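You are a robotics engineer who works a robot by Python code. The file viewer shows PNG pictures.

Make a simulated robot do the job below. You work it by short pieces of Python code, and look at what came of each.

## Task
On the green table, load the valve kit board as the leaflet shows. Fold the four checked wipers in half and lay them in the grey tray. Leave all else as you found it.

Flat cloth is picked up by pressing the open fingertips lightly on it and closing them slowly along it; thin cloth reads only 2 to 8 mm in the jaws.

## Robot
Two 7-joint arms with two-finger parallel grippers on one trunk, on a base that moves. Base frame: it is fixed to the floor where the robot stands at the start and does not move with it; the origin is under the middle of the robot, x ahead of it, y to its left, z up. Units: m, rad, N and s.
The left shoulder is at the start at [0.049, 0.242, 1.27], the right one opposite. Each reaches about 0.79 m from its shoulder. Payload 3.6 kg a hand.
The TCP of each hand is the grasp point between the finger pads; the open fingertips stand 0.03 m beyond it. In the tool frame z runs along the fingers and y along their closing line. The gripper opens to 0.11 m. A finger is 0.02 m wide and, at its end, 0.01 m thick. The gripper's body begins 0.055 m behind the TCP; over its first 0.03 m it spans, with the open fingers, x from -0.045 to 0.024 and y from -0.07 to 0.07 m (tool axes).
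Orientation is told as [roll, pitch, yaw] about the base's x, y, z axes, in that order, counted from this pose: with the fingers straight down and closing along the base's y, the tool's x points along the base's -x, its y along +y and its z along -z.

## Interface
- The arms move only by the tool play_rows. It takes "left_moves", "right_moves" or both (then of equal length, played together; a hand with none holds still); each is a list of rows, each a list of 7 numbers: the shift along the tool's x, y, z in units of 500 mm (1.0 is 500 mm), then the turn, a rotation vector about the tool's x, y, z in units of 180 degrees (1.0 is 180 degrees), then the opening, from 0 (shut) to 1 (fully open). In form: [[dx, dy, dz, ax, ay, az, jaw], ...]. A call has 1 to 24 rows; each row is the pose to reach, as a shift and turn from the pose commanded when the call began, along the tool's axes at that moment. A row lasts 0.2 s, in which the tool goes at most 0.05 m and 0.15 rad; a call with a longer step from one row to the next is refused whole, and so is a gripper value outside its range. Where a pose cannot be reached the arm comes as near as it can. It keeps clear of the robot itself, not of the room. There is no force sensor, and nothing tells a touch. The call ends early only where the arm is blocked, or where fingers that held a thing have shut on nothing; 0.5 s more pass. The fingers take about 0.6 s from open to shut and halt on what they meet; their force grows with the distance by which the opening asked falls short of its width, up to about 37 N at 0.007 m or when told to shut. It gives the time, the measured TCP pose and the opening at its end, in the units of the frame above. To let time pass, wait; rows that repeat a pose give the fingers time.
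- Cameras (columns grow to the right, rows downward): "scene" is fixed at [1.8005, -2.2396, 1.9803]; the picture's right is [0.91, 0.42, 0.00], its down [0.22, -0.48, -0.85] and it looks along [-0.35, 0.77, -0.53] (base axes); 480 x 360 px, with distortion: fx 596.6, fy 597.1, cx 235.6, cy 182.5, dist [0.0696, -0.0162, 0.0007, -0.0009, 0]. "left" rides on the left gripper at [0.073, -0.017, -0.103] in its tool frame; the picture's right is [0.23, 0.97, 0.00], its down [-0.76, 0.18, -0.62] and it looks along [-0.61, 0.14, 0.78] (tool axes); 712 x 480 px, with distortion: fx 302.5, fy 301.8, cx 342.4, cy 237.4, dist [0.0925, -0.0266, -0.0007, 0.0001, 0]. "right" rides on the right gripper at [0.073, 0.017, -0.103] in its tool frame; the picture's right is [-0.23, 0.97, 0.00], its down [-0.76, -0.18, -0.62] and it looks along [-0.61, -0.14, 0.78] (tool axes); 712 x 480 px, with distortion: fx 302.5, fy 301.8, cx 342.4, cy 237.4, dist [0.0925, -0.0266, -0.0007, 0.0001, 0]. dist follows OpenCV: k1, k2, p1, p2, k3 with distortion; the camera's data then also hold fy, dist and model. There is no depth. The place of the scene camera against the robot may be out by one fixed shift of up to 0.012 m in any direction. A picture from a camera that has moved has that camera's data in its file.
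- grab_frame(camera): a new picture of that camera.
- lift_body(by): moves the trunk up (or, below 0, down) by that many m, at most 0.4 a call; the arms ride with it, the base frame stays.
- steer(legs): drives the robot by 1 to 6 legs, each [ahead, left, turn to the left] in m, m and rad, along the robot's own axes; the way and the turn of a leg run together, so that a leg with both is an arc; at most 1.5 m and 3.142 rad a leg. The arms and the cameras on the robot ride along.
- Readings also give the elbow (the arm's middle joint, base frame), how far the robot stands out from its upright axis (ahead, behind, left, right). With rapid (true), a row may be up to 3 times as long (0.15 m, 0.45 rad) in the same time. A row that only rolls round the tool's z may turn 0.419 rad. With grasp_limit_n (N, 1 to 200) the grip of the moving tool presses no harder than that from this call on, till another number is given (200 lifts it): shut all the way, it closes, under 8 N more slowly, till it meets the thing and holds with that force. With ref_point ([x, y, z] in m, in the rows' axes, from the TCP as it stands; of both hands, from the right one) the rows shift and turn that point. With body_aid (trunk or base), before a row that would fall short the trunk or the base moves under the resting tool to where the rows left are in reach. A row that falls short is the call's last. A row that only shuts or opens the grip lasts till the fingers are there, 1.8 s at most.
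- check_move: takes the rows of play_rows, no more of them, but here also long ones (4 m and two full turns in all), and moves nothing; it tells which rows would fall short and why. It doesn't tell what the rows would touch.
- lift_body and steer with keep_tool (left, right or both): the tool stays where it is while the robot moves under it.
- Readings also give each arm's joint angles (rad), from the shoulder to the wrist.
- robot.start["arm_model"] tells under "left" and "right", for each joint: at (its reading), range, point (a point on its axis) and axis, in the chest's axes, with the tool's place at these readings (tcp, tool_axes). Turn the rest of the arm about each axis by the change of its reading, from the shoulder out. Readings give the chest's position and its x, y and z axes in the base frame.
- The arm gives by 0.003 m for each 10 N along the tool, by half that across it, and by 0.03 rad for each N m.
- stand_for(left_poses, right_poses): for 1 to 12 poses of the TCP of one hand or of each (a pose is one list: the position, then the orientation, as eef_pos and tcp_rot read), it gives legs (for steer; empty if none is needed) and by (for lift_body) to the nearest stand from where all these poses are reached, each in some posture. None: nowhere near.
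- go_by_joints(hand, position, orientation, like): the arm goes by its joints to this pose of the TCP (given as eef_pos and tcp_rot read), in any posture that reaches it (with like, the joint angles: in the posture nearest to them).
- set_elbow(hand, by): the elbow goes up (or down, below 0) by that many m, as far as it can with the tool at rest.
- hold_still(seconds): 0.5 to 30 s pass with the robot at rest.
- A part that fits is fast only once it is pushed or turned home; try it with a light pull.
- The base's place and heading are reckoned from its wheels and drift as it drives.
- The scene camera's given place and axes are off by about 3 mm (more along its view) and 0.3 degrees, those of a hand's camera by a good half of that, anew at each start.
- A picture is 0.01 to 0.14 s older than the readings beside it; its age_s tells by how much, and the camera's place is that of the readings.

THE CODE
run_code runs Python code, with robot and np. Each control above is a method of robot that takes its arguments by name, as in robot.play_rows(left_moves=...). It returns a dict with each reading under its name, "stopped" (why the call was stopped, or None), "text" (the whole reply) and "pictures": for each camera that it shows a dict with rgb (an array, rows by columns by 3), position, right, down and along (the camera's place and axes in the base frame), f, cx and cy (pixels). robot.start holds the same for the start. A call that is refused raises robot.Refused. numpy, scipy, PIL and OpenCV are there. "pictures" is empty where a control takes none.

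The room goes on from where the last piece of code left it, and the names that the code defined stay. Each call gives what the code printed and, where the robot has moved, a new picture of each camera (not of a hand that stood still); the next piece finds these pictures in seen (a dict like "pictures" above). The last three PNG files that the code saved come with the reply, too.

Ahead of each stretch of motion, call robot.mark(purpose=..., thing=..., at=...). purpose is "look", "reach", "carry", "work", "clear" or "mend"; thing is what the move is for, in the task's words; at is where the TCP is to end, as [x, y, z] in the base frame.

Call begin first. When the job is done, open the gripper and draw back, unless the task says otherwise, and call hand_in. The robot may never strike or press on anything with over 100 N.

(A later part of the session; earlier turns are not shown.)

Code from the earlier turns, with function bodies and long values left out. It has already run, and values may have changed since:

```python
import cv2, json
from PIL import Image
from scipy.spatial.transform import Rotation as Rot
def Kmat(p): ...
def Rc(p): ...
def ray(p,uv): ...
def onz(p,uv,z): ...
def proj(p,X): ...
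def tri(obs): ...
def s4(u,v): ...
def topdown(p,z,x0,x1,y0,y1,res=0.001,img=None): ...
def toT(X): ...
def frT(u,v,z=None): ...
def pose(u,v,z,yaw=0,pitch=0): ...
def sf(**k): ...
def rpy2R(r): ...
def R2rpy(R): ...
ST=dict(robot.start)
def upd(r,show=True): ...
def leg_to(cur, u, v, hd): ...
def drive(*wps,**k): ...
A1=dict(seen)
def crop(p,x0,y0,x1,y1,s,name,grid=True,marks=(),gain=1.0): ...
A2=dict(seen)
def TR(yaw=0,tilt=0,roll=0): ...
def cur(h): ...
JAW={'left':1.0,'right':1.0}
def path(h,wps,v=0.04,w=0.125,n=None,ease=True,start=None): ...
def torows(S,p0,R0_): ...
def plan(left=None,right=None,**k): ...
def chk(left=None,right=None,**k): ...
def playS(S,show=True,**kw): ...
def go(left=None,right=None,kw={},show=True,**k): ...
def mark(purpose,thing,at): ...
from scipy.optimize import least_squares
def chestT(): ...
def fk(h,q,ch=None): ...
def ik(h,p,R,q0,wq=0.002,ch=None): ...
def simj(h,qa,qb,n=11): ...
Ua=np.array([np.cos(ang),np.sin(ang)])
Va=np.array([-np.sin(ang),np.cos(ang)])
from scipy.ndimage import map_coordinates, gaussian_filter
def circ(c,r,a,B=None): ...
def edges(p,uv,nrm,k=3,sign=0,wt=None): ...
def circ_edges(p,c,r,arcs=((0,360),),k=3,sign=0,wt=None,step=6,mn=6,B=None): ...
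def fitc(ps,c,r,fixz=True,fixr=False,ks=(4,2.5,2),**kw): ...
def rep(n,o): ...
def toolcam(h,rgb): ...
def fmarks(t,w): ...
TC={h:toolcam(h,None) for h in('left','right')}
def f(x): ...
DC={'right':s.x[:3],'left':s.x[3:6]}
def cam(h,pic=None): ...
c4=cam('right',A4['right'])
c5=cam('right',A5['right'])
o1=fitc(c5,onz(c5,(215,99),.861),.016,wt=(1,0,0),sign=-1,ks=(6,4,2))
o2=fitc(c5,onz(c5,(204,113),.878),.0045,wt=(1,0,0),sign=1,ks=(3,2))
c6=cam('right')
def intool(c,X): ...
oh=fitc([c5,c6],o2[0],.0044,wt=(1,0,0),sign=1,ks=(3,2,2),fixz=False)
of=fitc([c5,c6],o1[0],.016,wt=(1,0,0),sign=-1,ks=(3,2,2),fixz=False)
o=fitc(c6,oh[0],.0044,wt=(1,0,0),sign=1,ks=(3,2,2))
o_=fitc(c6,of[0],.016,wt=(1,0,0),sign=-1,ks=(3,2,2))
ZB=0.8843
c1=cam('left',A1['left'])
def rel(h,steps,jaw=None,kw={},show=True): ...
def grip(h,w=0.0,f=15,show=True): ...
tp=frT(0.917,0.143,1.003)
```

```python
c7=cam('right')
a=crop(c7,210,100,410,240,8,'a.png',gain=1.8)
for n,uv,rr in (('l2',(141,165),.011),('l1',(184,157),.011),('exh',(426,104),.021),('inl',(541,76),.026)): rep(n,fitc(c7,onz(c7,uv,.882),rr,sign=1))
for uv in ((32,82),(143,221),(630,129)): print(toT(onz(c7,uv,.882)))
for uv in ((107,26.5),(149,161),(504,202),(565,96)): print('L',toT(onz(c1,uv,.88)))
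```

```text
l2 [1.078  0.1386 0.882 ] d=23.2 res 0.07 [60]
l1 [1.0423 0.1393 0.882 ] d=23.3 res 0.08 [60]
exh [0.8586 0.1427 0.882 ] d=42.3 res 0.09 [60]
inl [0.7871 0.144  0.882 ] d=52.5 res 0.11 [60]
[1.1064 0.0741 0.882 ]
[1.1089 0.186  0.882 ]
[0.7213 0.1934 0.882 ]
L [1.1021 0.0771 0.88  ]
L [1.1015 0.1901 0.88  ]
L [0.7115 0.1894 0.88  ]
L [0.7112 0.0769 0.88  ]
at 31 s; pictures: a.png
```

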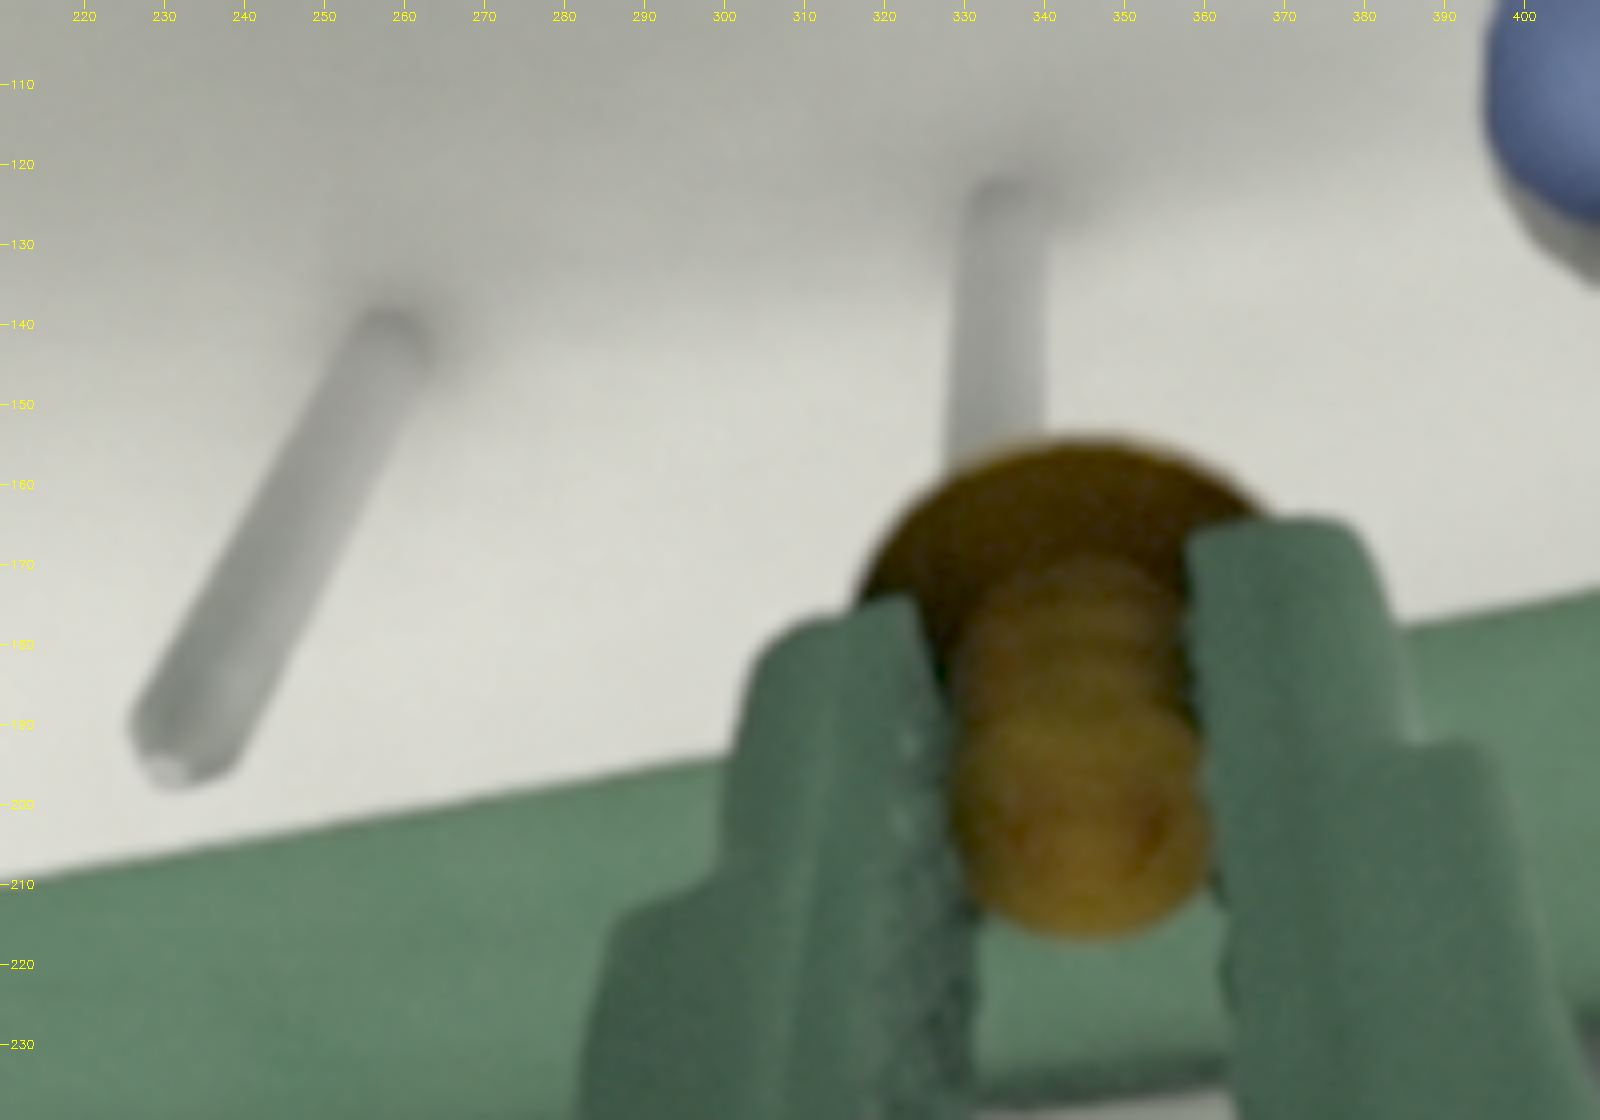

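```python
BM=dict(inl=-0.1366,exh=-0.0647,P1=0.,P2=0.0587,l1=0.1195,l2=0.1552,rinl=.0263,rexh=.0212,rl=.0116,rp=.0037,yf=-0.0643,yb=0.048,xl=-0.204,xr=0.185,hp=.072,yP1=0.,yP2=0.)
Bt=np.array([[Ua[0],Va[0],0],[Ua[1],Va[1],0],[0,0,1]])
def bcam(c,o,yaw):
    """camera in the board frame for a board origin o (base) and yaw (deg against table axes)"""
    Rb=Bt@Rot.from_euler('z',yaw,degrees=True).as_matrix()
    return np.r_[Rot.from_matrix(Rc(c)@Rb).as_rotvec(),Rb.T@(c['position']-o)]
def vc(c,x):
    R=Rot.from_rotvec(x[:3]).as_matrix();q=dict(c,position=np.array(x[3:6]),right=R[0],down=R[1],along=R[2]);return q
EB=(np.array([1.,0,0]),np.array([0,1.,0]))
def handmask(c,w):
    """True where the picture is free of the hand"""
    m=np.ones(c['rgb'].shape[:2],'u1');t=dict(TC[c['h']],position=TC[c['h']]['position']+DC[c['h']])
    for sy in(-1,1):
        pts=[(x,sy*(w/2+d),z) for x in(-.012,.012) for d,z in((-.001,.032),(.013,.032),(-.001,-.05),(.024,.015),(.03,-.05))]
        cv2.fillConvexPoly(m,cv2.convexHull(proj(t,pts).astype('i4')),0)
    poly=np.array([(0,480),(40,400),(85,310),(590,230),(712,230),(712,480)])
    if c['h']=='left': poly=np.c_[685-poly[:,0],poly[:,1]];poly[0,0]=712;poly[1,0]=712;poly[4:,0]=0
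    cv2.fillPoly(m,[poly.astype('i4')],0)
    m[:4]=0;m[:,:4]=0;m[:,-4:]=0
    return m
def okpx(m,uv):
    uv=np.round(uv).astype(int);g=(uv[:,0]>=0)&(uv[:,0]<m.shape[1])&(uv[:,1]>=0)&(uv[:,1]<m.shape[0])
    g[g]=m[uv[g,1],uv[g,0]]>0;return g
def bfeat(c,x,M,m,k,use):
    if '_f' not in c: c['_f']=gaussian_filter(c['rgb'].astype(float),(0.5,0.5,0))
    q=vc(c,x);out=[]
    for n in('inl','exh','l1','l2'):
        if n not in use: continue
        cc=(M[n],0,0)
        if not okpx(m,proj(q,[cc,cc])).all(): continue
        e=circ_edges(q,cc,M['r'+n] if n in('inl','exh') else M['rl'],k=k,sign=1,B=EB,step=10,mn=10);e=e[okpx(m,e)]
        if len(e)>3: out.append((n,e))
    def line(n,a,b,inside,sg,mn,N):
        X=np.linspace(a,b,N);X=X[((X-q['position'])@q['along'])/np.linalg.norm(X-q['position'],axis=1)>0.55]
        if len(X)<3: return
        uv=proj(q,X);t=proj(q,X+(np.array(b)-a)*.01)-uv;nr=np.c_[t[:,1],-t[:,0]];nr/=np.linalg.norm(nr,axis=1)[:,None]
        nr*=np.sign(((uv-proj(q,X+inside))*nr).sum(1))[:,None];g=okpx(m,uv)
        if g.sum()<3: return
        e,s=edges(q,uv[g],nr[g],k,sg);e=e[s>mn]
        if len(e)>2: out.append((n,e))
    if 'edge' in use:
        line('yf',(M['xl']+.005,M['yf'],0),(M['xr']-.005,M['yf'],0),(0,.005,0),-1,15,40);line('yb',(M['xl']+.005,M['yb'],0),(M['xr']-.005,M['yb'],0),(0,-.005,0),-1,15,40)
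        line('xl',(M['xl'],M['yf']+.005,0),(M['xl'],M['yb']-.005,0),(.005,0,0),-1,15,15);line('xr',(M['xr'],M['yf']+.005,0),(M['xr'],M['yb']-.005,0),(-.005,0,0),-1,15,15)
    for n in('P1','P2'):
        if n not in use: continue
        pc=np.array([M[n],M['y'+n],0]);d=pc-q['position'];d[2]=0;d/=np.linalg.norm(d);s=np.array([-d[1],d[0],0])
        for sg in(-1,1): line(n,pc+sg*s*M['rp']+[0,0,.008],pc+sg*s*M['rp']+[0,0,M['hp']-.008],-sg*s*.002,1,4,16)
    return [(n,e,ray(vc(c,np.zeros(6)),e)) for n,e in out]
def bres(c,x,M,fe,tips=()):
    R=Rot.from_rotvec(x[:3]).as_matrix();o=x[3:6];res=[]
    for n,e,dc in fe:
        d=dc@R
        if n in('P1','P2'):
            pc=np.array([M[n],M['y'+n]])-o[:2];dd=d[:,:2]/np.linalg.norm(d[:,:2],axis=1)[:,None]
            r=np.abs(dd[:,0]*pc[1]-dd[:,1]*pc[0])-M['rp'];res.append(r*c['f']/np.linalg.norm(np.r_[pc,o[2]-.035]));continue
        X=o+d*(-o[2]/d[:,2])[:,None];sc=c['f']/np.linalg.norm(X-o,axis=1)
        if n in('yf','yb'): r=X[:,1]-M[n]
        elif n in('xl','xr'): r=X[:,0]-M[n]
        else: r=np.hypot(X[:,0]-M[n],X[:,1])-(M['r'+n] if n in('inl','exh') else M['rl'])
        res.append(r*sc)
    for n,uv in tips: res.append(2*(proj(vc(c,x),(M[n],M['y'+n],M['hp']))-uv))
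    return np.concatenate(res)
ALL=('inl','exh','l1','l2','edge','P1','P2')
def pnp(c,w,x0,use=ALL,ks=(7,4,2.5,2),extra=None,M=None):
    M=BM if M is None else M
    m=handmask(c,w)
    if extra is not None: cv2.circle(m,(int(extra[0]),int(extra[1])),int(extra[2]),0,-1)
    x=x0.copy()
    for k in ks:
        fe=bfeat(c,x,M,m,k,[u for u in use if k<5 or u not in('P1','P2')])
        s=least_squares(lambda y:np.r_[bres(c,y,M,fe),(y-x0)/[.03,.03,.03,.02,.02,.02]*.3],x,loss='cauchy',f_scale=.3 if k<3 else 1.5,x_scale=[.005]*3+[.001]*3);x=s.x
    return x,fe,float(np.median(np.abs(s.fun))),m
V=[dict(c=c1,w=.11,x0=bcam(c1,frT(.9164,.1412,.88),0),tips=[],ex=None),
   dict(c=c4,w=.045,x0=bcam(c4,frT(.9185,.1435,.8825),-1),tips=[('P2',(680.5,145.3))],ex=None),
   dict(c=c7,w=.016,x0=bcam(c7,frT(.9233,.1415,.882),-1),tips=[('P2',(230.3,196.2))],ex=(345,183,34))]
for v_ in V:
    v_['x'],v_['fe'],rr,v_['m']=pnp(v_['c'],v_['w'],v_['x0'],extra=v_['ex']);print(rr,[(n,len(e)) for n,e,_ in v_['fe']],(v_['x']-v_['x0']))
keys=[k for k in BM if k not in('P1','l2')]
for it in range(3):
    def f(z):
        M=dict(BM,**dict(zip(keys,z[:len(keys)])));xs=z[len(keys):].reshape(-1,6)
        return np.concatenate([bres(v_['c'],x,M,v_['fe'],v_['tips']) for v_,x in zip(V,xs)]+[[M['yP1']/.002*.3,M['yP2']/.002*.3]])
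    z0=np.r_[[BM[k] for k in keys],np.concatenate([v_['x'] for v_ in V])]
    s=least_squares(f,z0,loss='cauchy',f_scale=.3,x_scale=1e-3);BM.update(zip(keys,s.x[:len(keys)]))
    for v_,x in zip(V,s.x[len(keys):].reshape(-1,6)): v_['x']=x;v_['fe']=bfeat(v_['c'],x,BM,v_['m'],2,ALL)
print({k:round(v*1000,2) for k,v in BM.items()},np.median(np.abs(s.fun)))
def b2base(c,x,X): return c['position']+Rc(c).T@(Rot.from_rotvec(x[:3]).as_matrix()@(np.array(X,float)-x[3:6]))
for v_ in V:
    o=b2base(v_['c'],v_['x'],(0,0,0));print(toT(o),'up',Bt.T@(b2base(v_['c'],v_['x'],(0,0,1))-o),'x',Bt.T@(b2base(v_['c'],v_['x'],(1,0,0))-o))
crop(c7,0,0,712,260,2,'a.png',marks=[e for n,e,_ in V[2]['fe']])
```

```text
0.10245233946673568 [('inl', 36), ('exh', 36), ('l1', 26), ('l2', 33), ('yf', 40), ('yb', 25), ('xl', 15), ('xr', 12), ('P1', 16), ('P1', 16), ('P2', 16), ('P2', 16)] [ 0.0018  0.0092 -0.0199 -0.0012  0.0049  0.0001]
0.15467528325257218 [('l1', 36), ('l2', 36), ('yf', 9), ('yb', 16), ('xr', 8), ('P2', 16), ('P2', 16)] [ 0.0037  0.0195 -0.0155 -0.0038 -0.0031 -0.0007]
0.1777898755437743 [('inl', 36), ('exh', 36), ('l1', 36), ('l2', 36), ('yf', 22), ('yb', 27), ('xl', 10), ('xr', 15), ('P1', 11), ('P1', 9), ('P2', 16), ('P2', 16)] [ 0.0021 -0.0075  0.0074  0.0014  0.001   0.0013]
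{'inl': np.float64(-135.85), 'exh': np.float64(-64.32), 'P1': 0.0, 'P2': np.float64(59.24), 'l1': np.float64(119.49), 'l2': 155.2, 'rinl': np.float64(26.23), 'rexh': np.float64(21.15), 'rl': np.float64(11.68), 'rp': np.float64(3.96), 'yf': np.float64(-64.35), 'yb': np.float64(48.24), 'xl': np.float64(-202.44), 'xr': np.float64(185.87), 'hp': np.float64(75.76), 'yP1': np.float64(-0.39), 'yP2': np.float64(0.11)} 0.0687958858860348
[0.9165 0.1403 0.8823] up [0.0062 0.0017 1.    ] x [ 1.      0.003  -0.0062]
[0.9185 0.1433 0.8839] up [0.0077 0.0086 0.9999] x [ 0.9999 -0.0155 -0.0076]
[0.9229 0.1415 0.8819] up [0.0005 0.0075 1.    ] x [ 0.9998 -0.0186 -0.0004]
at 31 s; pictures: a.png
```

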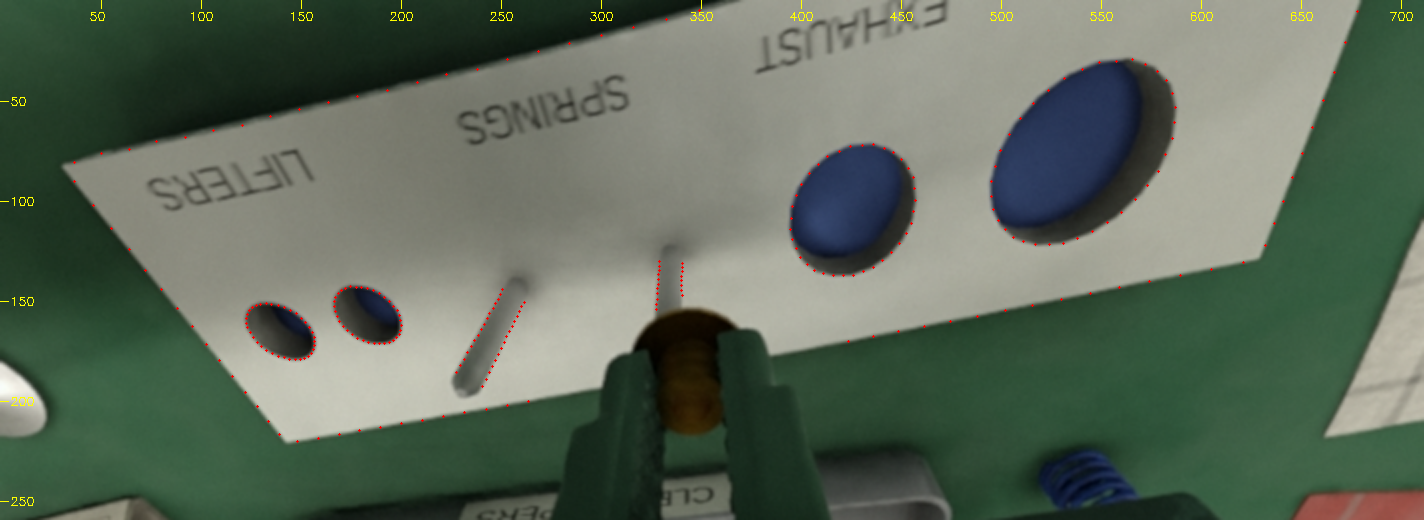

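```python
BM['yP1']=BM['yP2']=0.
def frtool(c,x): return c['tcp']+c['R']@np.array(x,float)
ob=fitc(c6,o[0],.0082,arcs=((40,140),),wt=(1,-.5,0),sign=-1,ks=(2,2),fixr=False,mn=2);rep('boss6',ob);print(intool(c6,ob[0]))
for rb in (.0082,.0084):
  for c_,g in((c6,(-.0013,-.0024,.0181)),(c7,(-.0013,0,.0181))):
    ob=fitc(c_,frtool(c_,g),rb,arcs=((35,145),),wt=(1,-.7,0),sign=-1,ks=(3,2,2),fixr=True,mn=2,step=4);print(rb,intool(c_,ob[0]),ob[2],len(ob[3][0]))
ofl=fitc(c7,frtool(c7,(-.0013,0,.0352)),.0161,arcs=((225,345),),sign=1,ks=(3,2,2),fixr=True,step=4);print('flange',intool(c7,ofl[0]),ofl[2])
x7=V[2]['x']
tip=b2base(c7,x7,(0,0,BM['hp']));print('tip in tool',intool(c7,tip),'base',intool(c7,b2base(c7,x7,(0,0,0))))
crop(c7,290,130,400,230,10,'a.png',gain=1.8,marks=[ob[3][0],ofl[3][0],proj(c7,tip)])
```

```text
Traceback (most recent call last):
  File "code25", line 4, in <module>
    ob=fitc(c6,o[0],.0082,arcs=((40,140),),wt=(1,-.5,0),sign=-1,ks=(2,2),fixr=False,mn=2);rep('boss6',ob);print(intool(c6,ob[0]))
  File "code15", line 30, in fitc
    E=[circ_edges(p,x[:3],x[3],k=k,**kw) for p in ps];D=[ray(p,e) for p,e in zip(ps,E)]
                          ~^^^
IndexError: index 3 is out of bounds for axis 0 with size 2
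at 31 s; pictures: none, as the robot has not moved
```

```python
ob=fitc(c6,frtool(c6,(-.0013,-.0024,.0181)),.0082,arcs=((0,360),),wt=(1,-.5,0),sign=-1,ks=(2,2),fixr=False,mn=2);rep('boss6',ob);print(intool(c6,ob[0]))
for rb in (.0082,.0084):
  for c_,g in((c6,(-.0013,-.0024,.0181)),(c7,(-.0013,0,.0181))):
    ob=fitc(c_,frtool(c_,g),rb,arcs=((35,145),),wt=(1,-.7,0),sign=-1,ks=(3,2,2),fixr=True,mn=2,step=4);print(rb,intool(c_,ob[0]),ob[2],len(ob[3][0]))
ofl=fitc(c7,frtool(c7,(-.0013,0,.0352)),.0161,arcs=((225,345),),sign=1,ks=(3,2,2),fixr=True,step=4);print('flange',intool(c7,ofl[0]),ofl[2])
x7=V[2]['x']
tip=b2base(c7,x7,(0,0,BM['hp']));print('tip in tool',intool(c7,tip),'base',intool(c7,b2base(c7,x7,(0,0,0))))
crop(c7,290,130,400,230,10,'a.png',gain=1.8,marks=[ob[3][0],ofl[3][0],proj(c7,tip)])
```

```text
boss6 [1.2045 0.072  0.8759] d=17.2 res 0.07 [48]
[-0.0013 -0.0024  0.0181]
0.0082 [-0.0018 -0.0024  0.0181] 0.05993609006417458 28
0.0082 [-0.0012 -0.      0.0181] 0.12910924592065057 28
0.0084 [-0.0016 -0.0024  0.0181] 0.043451190307351215 28
0.0084 [-0.001  -0.0001  0.0181] 0.13857149540429375 28
flange [-0.0006  0.0003  0.0352] 0.19003528564014743
tip in tool [-0.0004 -0.0066  0.0456] base [ 0.0005 -0.0065  0.1214]
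at 31 s; pictures: a.png
```

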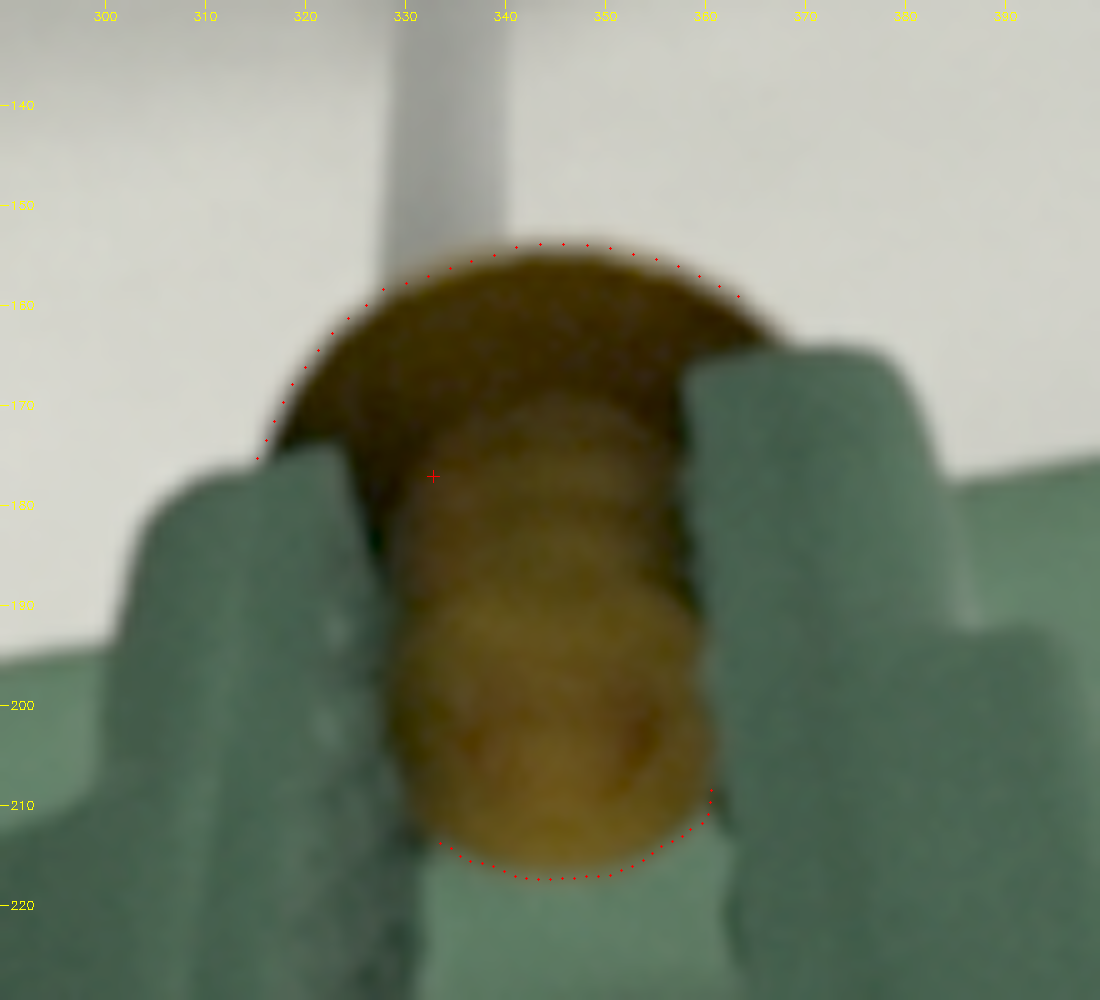

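```python
def relT(h,steps,kw={},show=True):
    rows=[]
    for s in steps:
        if len(s)>3 and s[3] is not None: JAW[h]=s[3]/0.11
        rows.append([float(x) for x in np.r_[np.array(s[:3])/0.5,0,0,0,JAW[h]]])
    r=upd(robot.play_rows(**{h+'_moves':rows},**kw),show)
    if r['stopped']: print('STOPPED',r['text'])
    return r
def lookboard(h,prev,use=ALL,ex=None,pic=None,ks=(7,4,2.5,2)):
    """prev=(c,x) of an earlier view; returns the new (c,x)"""
    c=cam(h,pic);c0,x0=prev
    o=b2base(c0,x0,(0,0,0));ex_=b2base(c0,x0,(1,0,0))-o;yaw=np.degrees(np.arctan2(ex_[:2]@Va,ex_[:2]@Ua))
    x,fe,rr,m=pnp(c,ST[h+'_gripper_width'],bcam(c,o,yaw),use=use,extra=ex,ks=ks)
    o=b2base(c,x,(0,0,0));e1=Bt.T@(b2base(c,x,(1,0,0))-o)
    print('board at',toT(o),'yaw %.2f'%np.degrees(np.arctan2(e1[1],e1[0])),'up',(Bt.T@(b2base(c,x,(0,0,1))-o))[:2],'res %.2f'%rr,[(n,len(e)) for n,e,_ in fe])
    c['fe']=fe
    return c,x
def btool(cx,X): return intool(cx[0],b2base(cx[0],cx[1],X))
dx,dy=.0003,-.0066
r=relT('right',[(dx*.6,dy*.6,.001),(dx,dy,.003),(dx,dy,.007),(dx,dy,.011),(dx,dy,.015),(dx,dy,.020)])
B8=lookboard('right',(c7,x7),ex=(345,183,34))
print('tip',btool(B8,(0,0,BM['hp'])),'base',btool(B8,(0,0,0)))
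c=B8[0]
ob=fitc(c,frtool(c,(-.001,0,.0181)),.0084,arcs=((35,145),),wt=(1,-.7,0),sign=-1,ks=(3,2,2),fixr=True,mn=2,step=4);print(intool(c,ob[0]),ob[2])
crop(c,270,110,420,240,8,'a.png',gain=1.8,marks=[ob[3][0]])
```

```text
t=32.2 stopped=None
 left T=[0.9118 0.3031 1.0833] rpy=[ 0.2  0.1 -5.4] w=0.1102 q=[1.464, 0.253, -1.262, 1.33, 2.119, -2.227, 1.717] elb=[0.69 0.13 1.22]
 right T=[0.9237 0.1408 0.9841] rpy=[ 0.  -0.1  0.2] w=0.0158 q=[1.29, 0.065, -1.504, 1.684, 1.89, -2.026, 2.269] elb=[1.21 0.12 1.16]
 base T=[ 0.9824 -0.2263] head=0.2 chest=[ 0.9804 -0.1936  1.2723]
board at [0.923  0.1415 0.8819] yaw -1.05 up [0.0011 0.0095] res 0.08 [('inl', 36), ('exh', 36), ('l1', 36), ('l2', 36), ('yf', 22), ('yb', 27), ('xl', 10), ('xr', 15), ('P1', 10), ('P1', 8), ('P2', 16), ('P2', 16)]
tip [-0.0006 -0.0067  0.0456] base [ 0.0005 -0.0066  0.1214]
[-0.001  -0.0001  0.0181] 0.15148842178469787
at 32 s; pictures: scene, right, a.png
```

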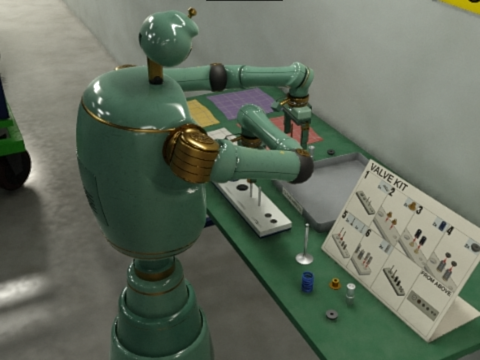

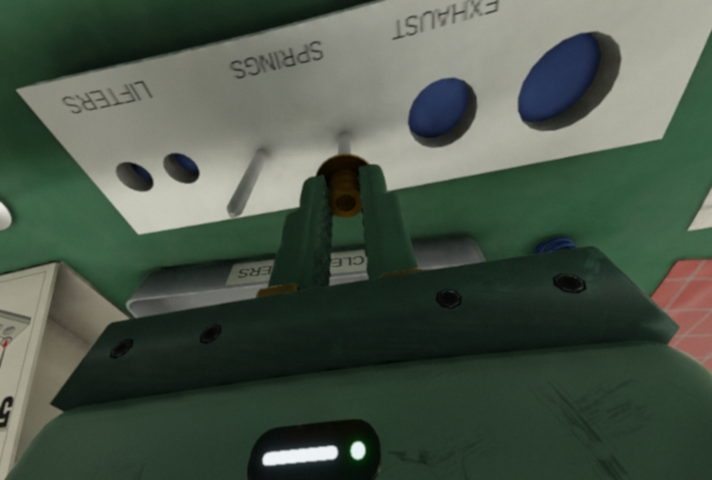

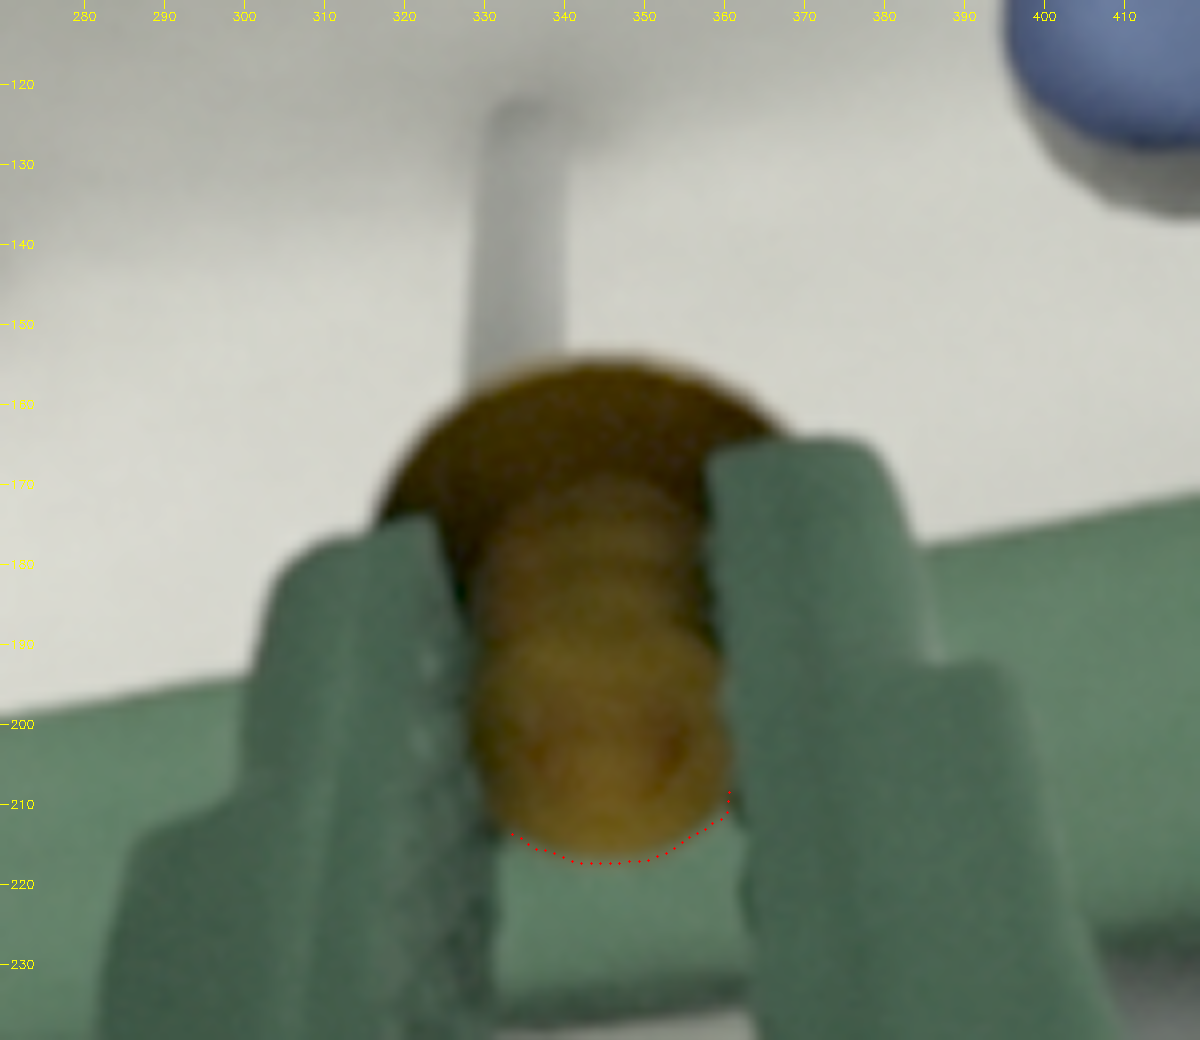

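```python
print(r['pictures'].keys())
_cam=cam
def cam(h,pic=None):
    if pic is None: pic=robot.grab_frame(camera=h)['pictures'][h]
    return _cam(h,pic)
B8=lookboard('right',(c7,x7),ex=(345,183,34))
print('tip',btool(B8,(0,0,BM['hp'])),'base',btool(B8,(0,0,0)))
c=B8[0]
ob=fitc(c,frtool(c,(-.001,0,.0181)),.0084,arcs=((35,145),),wt=(1,-.7,0),sign=-1,ks=(3,2,2),fixr=True,mn=2,step=4);print(intool(c,ob[0]),ob[2])
crop(c,270,110,420,240,8,'a.png',gain=1.8,marks=[ob[3][0]])
```

```text
dict_keys([])
board at [0.9231 0.1417 0.8822] yaw -1.03 up [0.001  0.0093] res 0.07 [('inl', 36), ('exh', 36), ('l1', 36), ('l2', 36), ('yf', 19), ('yb', 26), ('xl', 8), ('xr', 15), ('P1', 3), ('P1', 4), ('P2', 16), ('P2', 16)]
tip [-0.0013 -0.0004  0.0261] base [-0.0005 -0.0003  0.1019]
[-0.001   0.      0.0181] 0.08518049173607876
at 32 s; pictures: a.png
```

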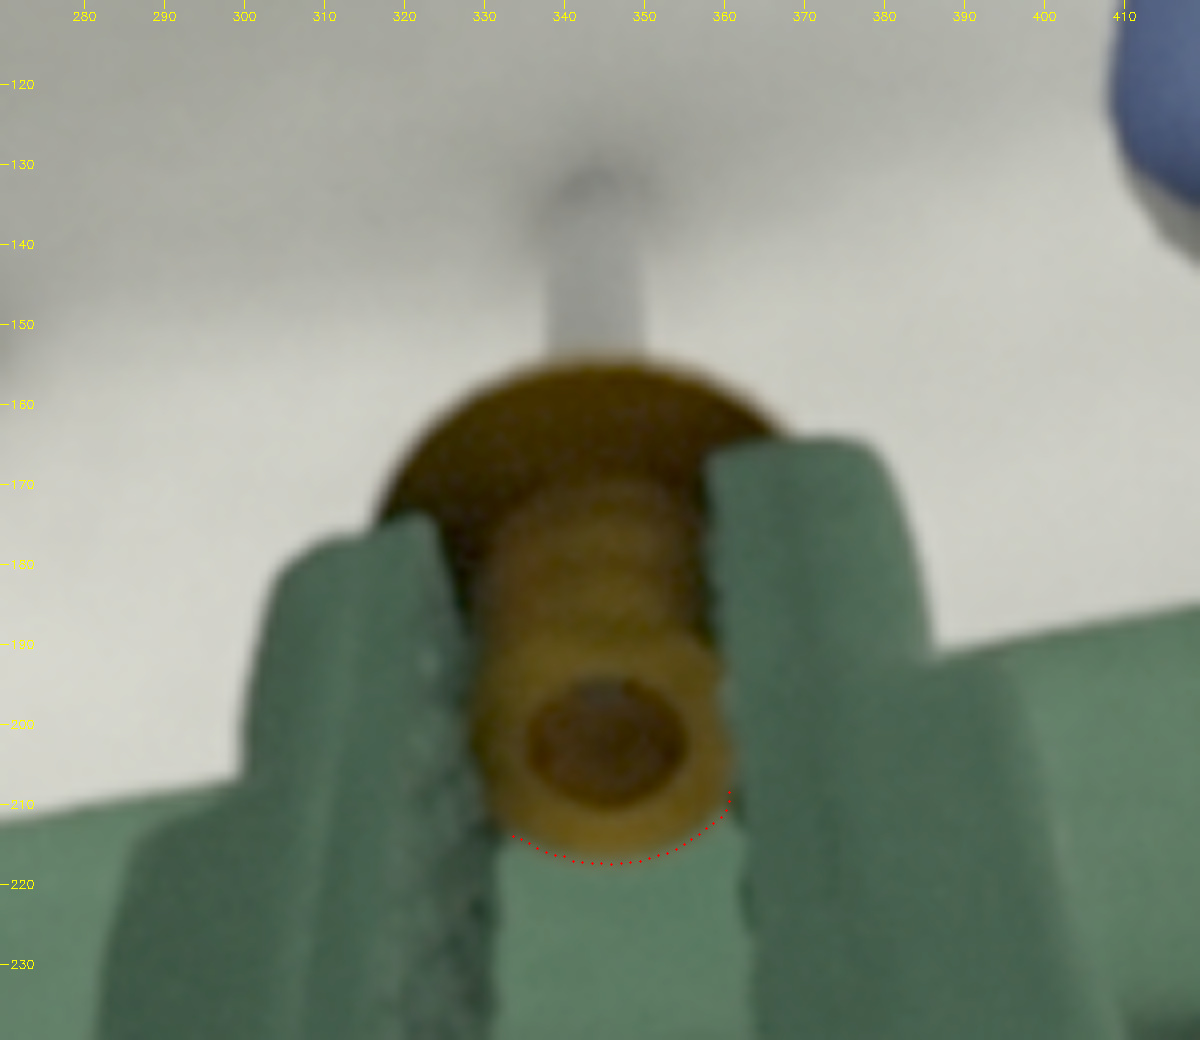

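```python
mark('carry','spring seat',cur('right')[0]-[0,0,.062])
r=relT('right',[(0,0,.006),(0.0001,-.0001,.018),(0.0002,-.0001,.032),(.0003,-.0002,.046),(.0004,-.0002,.057),(.0004,-.0002,.062)])
B9=lookboard('right',B8,use=('inl','exh','l1','l2','edge'),ex=(345,183,34))
print('tip',btool(B9,(0,0,BM['hp'])),'base',btool(B9,(0,0,0)))
```

```text
t=33.7 stopped=None
 left T=[0.9119 0.3029 1.0836] rpy=[ 0.2  0.1 -5.4] w=0.1102 q=[1.466, 0.255, -1.262, 1.332, 2.121, -2.229, 1.719] elb=[0.69 0.13 1.22]
 right T=[0.9238 0.1405 0.9226] rpy=[-0.1 -0.1  0.2] w=0.0158 q=[1.143, 0.059, -1.52, 1.6, 1.698, -1.955, 2.157] elb=[1.21 0.1  1.12]
 base T=[ 0.9824 -0.2262] head=0.2 chest=[ 0.9804 -0.1937  1.2716]
board at [0.9237 0.1418 0.8832] yaw -0.97 up [0.0003 0.0086] res 0.12 [('inl', 28), ('exh', 36), ('l1', 36), ('l2', 36), ('yf', 18), ('yb', 21), ('xr', 8)]
tip [-0.0018 -0.0004 -0.0362] base [-0.001  -0.0003  0.0396]
at 34 s; pictures: scene, right
```

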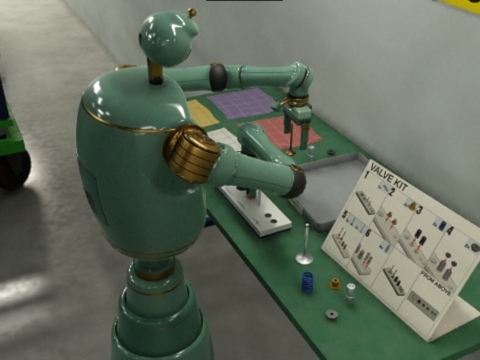

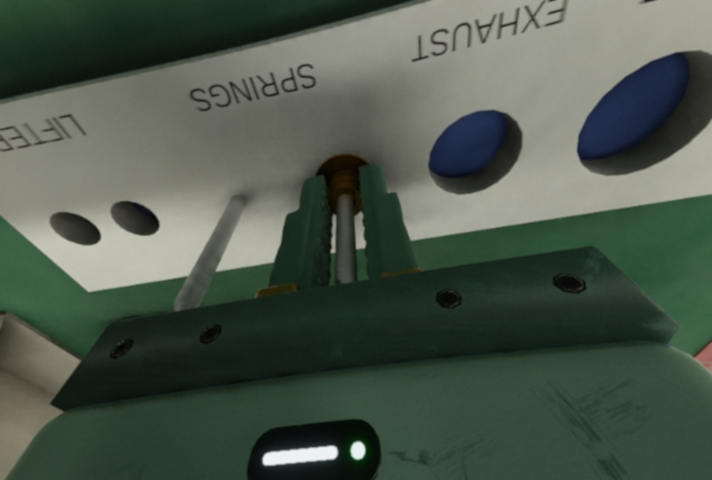

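```python
def here(h,du=0,dv=0,dz=0): return cur(h)[0]+np.r_[Ua*du+Va*dv,dz]
mark('clear','spring seat',here('right',dz=.08))
r=grip('right',0.034,15,show=False)
up=here('right',dz=.078)
tp=frT(1.373,0.1575,0.8925)
W=[(up,TR(0,0),0.038,0.035),(frT(1.05,0.14,1.04),None,None),(frT(1.28,0.15,1.04),None,None),(frT(1.373,0.1575,0.96),None,None),(tp,None,None,0.022)]
mark('reach','spring seat',tp)
r=go(right=W)
c=cam('right')
oh=fitc(c,onz(c,(343,203),0.8755),.0044,wt=(1,0,0),sign=1,ks=(5,3,2));print(toT(oh[0]),oh[1],oh[2],intool(c,oh[0]))
```

```text
t=38.7 stopped=None
 left T=[0.9121 0.3035 1.0833] rpy=[ 0.2  0.1 -5.4] w=0.1102 q=[1.468, 0.255, -1.262, 1.332, 2.124, -2.229, 1.721] elb=[0.69 0.13 1.22]
 right T=[1.3731 0.1588 0.892 ] rpy=[ 0.1 -0.3  0.5] w=0.0371 q=[0.819, 1.241, -1.185, 1.848, 1.63, -1.477, 1.04] elb=[ 1.51 -0.08  1.18]
 base T=[ 0.9824 -0.2262] head=0.2 chest=[ 0.9809 -0.1926  1.271 ]
[1.3764 0.1616 0.8755] 0.00439502794123393 0.043290155527607954 [-0.0023 -0.004   0.0163]
at 39 s; pictures: scene, right
```

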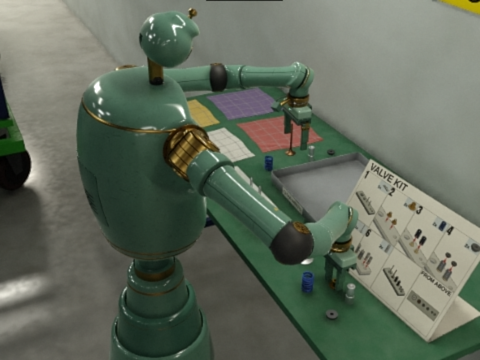

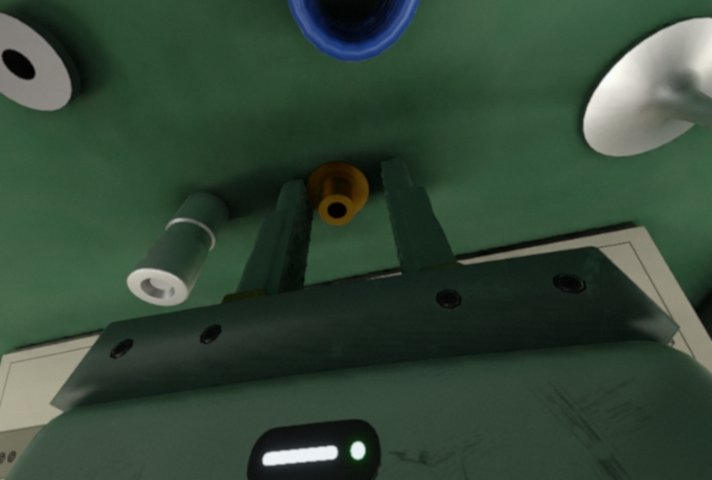

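```python
c10=c
r=relT('right',[(-.0018,-.004,0,0.03),(-.0018,-.004,0,0.0)],kw=dict(grasp_limit_n=15))
tp=frT(0.9817,0.1398,1.001)
if 0.01<ST['right_gripper_width']<0.02:
    mark('carry','spring seat',frT(0.9817,0.14,0.921))
    r=go(right=[(here('right',dz=.06),TR(0,0),None,0.03),(frT(1.31,0.14,1.04),None,None),(frT(1.12,0.14,1.04),None,None),(frT(1.0,0.14,1.012),None,None),(tp,None,None,0.025)])
    B10=lookboard('right',B8,ex=(345,183,34));c=B10[0]
    print('tip',btool(B10,(BM['P2'],0,BM['hp'])),'base',btool(B10,(BM['P2'],0,0)))
    ob=fitc(c,frtool(c,(-.001,0,.0163)),.0085,arcs=((35,145),),wt=(1,-.7,0),sign=-1,ks=(3,2,2),fixr=True,mn=2,step=4);print(intool(c,ob[0]),ob[2])
    ofl=fitc(c,frtool(c,(-.001,0,.0334)),.0161,arcs=((225,345),),sign=1,ks=(3,2,2),fixr=True,step=4);print('flange',intool(c,ofl[0]),ofl[2])
    crop(c,270,100,470,240,7,'a.png',gain=1.8,marks=[ob[3][0],ofl[3][0]])
```

```text
t=40.3 stopped=None
 left T=[0.912  0.3035 1.0832] rpy=[ 0.2  0.1 -5.4] w=0.1102 q=[1.468, 0.255, -1.262, 1.332, 2.124, -2.229, 1.721] elb=[0.69 0.13 1.22]
 right T=[1.3769 0.1615 0.8915] rpy=[ 0.2 -0.1  0.5] w=0.0158 q=[0.82, 1.239, -1.182, 1.831, 1.641, -1.477, 1.019] elb=[ 1.51 -0.08  1.18]
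 base T=[ 0.9824 -0.2262] head=0.2 chest=[ 0.9809 -0.1926  1.271 ]
t=43.8 stopped=None
 left T=[0.9119 0.3036 1.0832] rpy=[ 0.2  0.1 -5.4] w=0.1102 q=[1.463, 0.253, -1.262, 1.33, 2.117, -2.227, 1.717] elb=[0.69 0.13 1.22]
 right T=[0.9808 0.1404 1.0009] rpy=[-0.2  0.  -0.3] w=0.0158 q=[1.306, 0.244, -1.47, 1.873, 1.955, -2.077, 2.306] elb=[1.27 0.12 1.17]
 base T=[ 0.9824 -0.2262] head=0.2 chest=[ 0.9805 -0.1929  1.2726]
board at [0.9218 0.1417 0.8821] yaw -1.06 up [0.0013 0.0098] res 0.07 [('inl', 24), ('exh', 36), ('l1', 36), ('l2', 36), ('yf', 15), ('yb', 25), ('xr', 15), ('P1', 12), ('P1', 14), ('P2', 8), ('P2', 8)]
tip [-0.0009 -0.0008  0.043 ] base [-0.0001 -0.0005  0.1187]
[-0.001  -0.0002  0.0163] 0.1389451583151894
flange [-0.0003  0.0001  0.0334] 0.2148377116860342
at 44 s; pictures: scene, right, a.png
```

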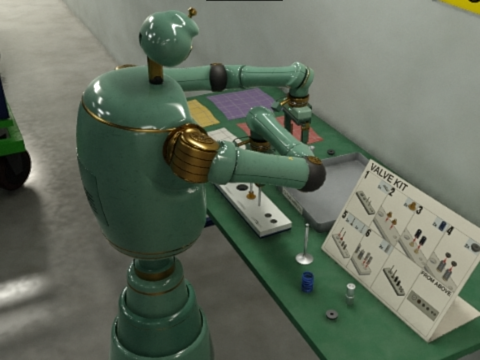

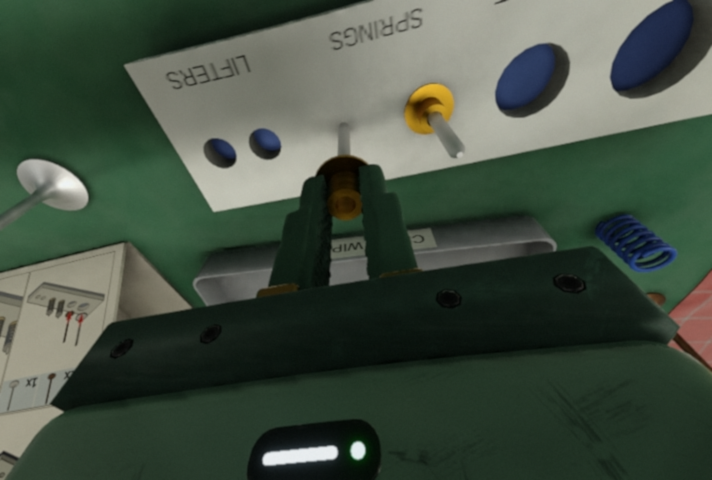

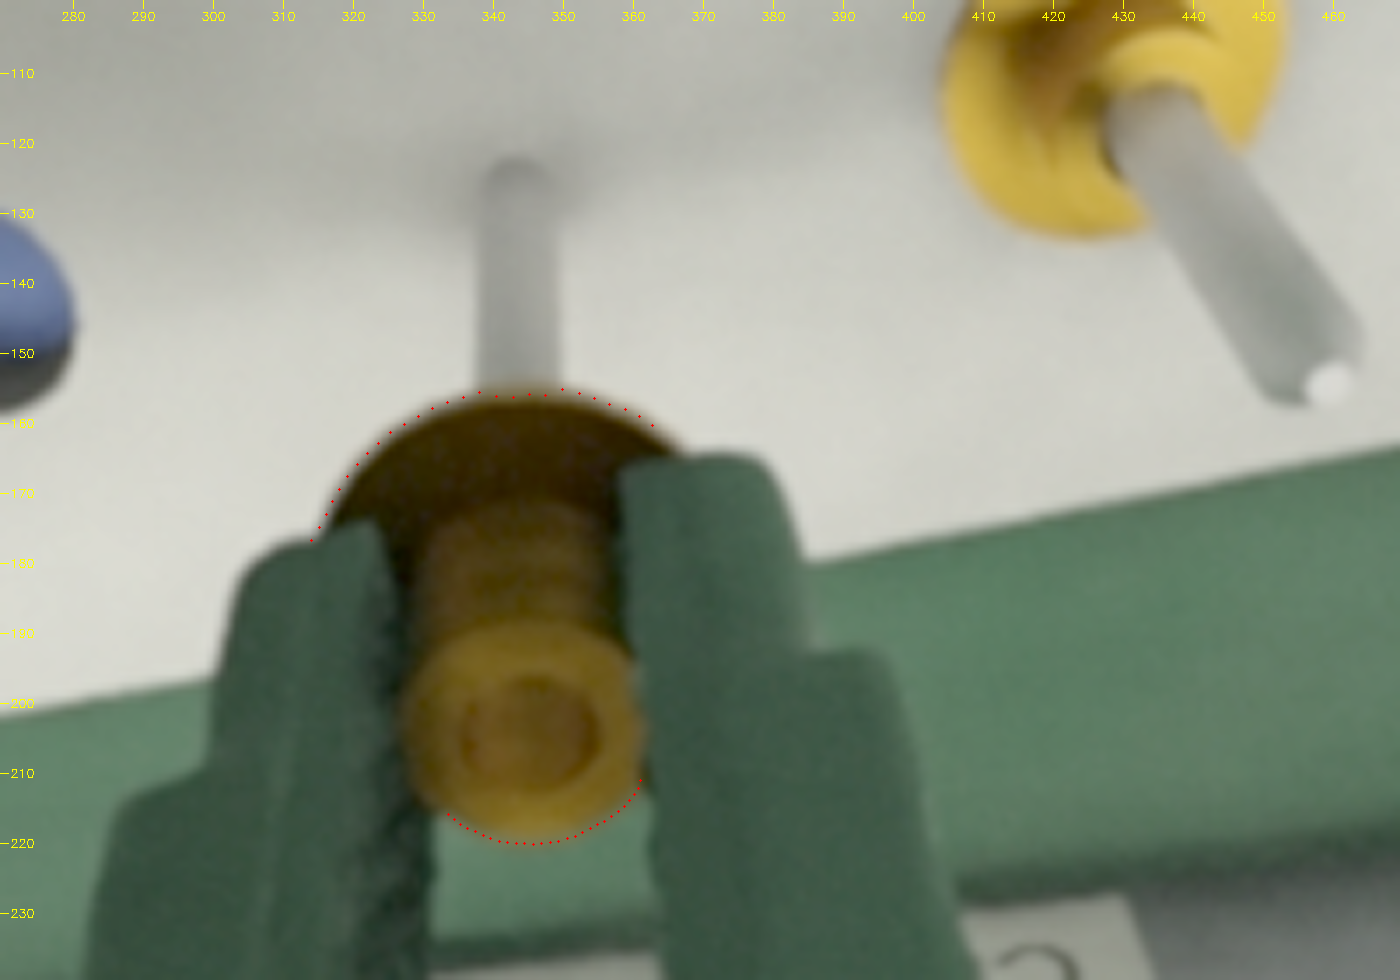

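```python
dx,dy=-.0003,-.0007
r=relT('right',[(dx,dy,.002),(dx,dy,.006),(dx,dy,.011),(dx,dy,.018),(dx+.0001,dy,.030),(dx+.0002,dy,.045),(dx+.0003,dy,.06),(dx+.0004,dy,.074),(dx+.0005,dy,.081)])
B11=lookboard('right',B10,use=('inl','exh','l1','l2','edge'),ex=(345,183,34))
print('base',btool(B11,(BM['P2'],0,0)))
c2L=cam('left',A2['left']);c2R=cam('right',A2['right'])
a=crop(c4,0,90,120,190,6,None,gain=1.5);b=crop(c6,0,220,140,350,6,None,gain=1.5)[:600];d=crop(c2L,470,70,570,170,6,None,gain=1.5)
Image.fromarray(np.hstack([a,d])).save('a.png');crop(c6,0,220,140,350,7,'b.png',gain=1.5)
crop(c10,0,0,440,320,3,'c.png',gain=1.5)
```

```text
t=45.8 stopped=None
 left T=[0.912  0.3033 1.0834] rpy=[ 0.2  0.1 -5.4] w=0.1102 q=[1.464, 0.255, -1.262, 1.332, 2.121, -2.227, 1.719] elb=[0.69 0.13 1.22]
 right T=[0.9821 0.1404 0.9199] rpy=[-0.3  0.  -0.1] w=0.0158 q=[1.093, 0.237, -1.473, 1.766, 1.693, -2.005, 2.154] elb=[1.27 0.09 1.11]
 base T=[ 0.9824 -0.2262] head=0.2 chest=[ 0.9806 -0.1932  1.2717]
board at [0.9225 0.142  0.8833] yaw -0.91 up [0.001  0.0078] res 0.16 [('exh', 36), ('l1', 36), ('l2', 36), ('yf', 17), ('yb', 14), ('xr', 15)]
base [-0.0004 -0.0002  0.0367]
at 46 s; pictures: scene, right, a.png, b.png, c.png
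```

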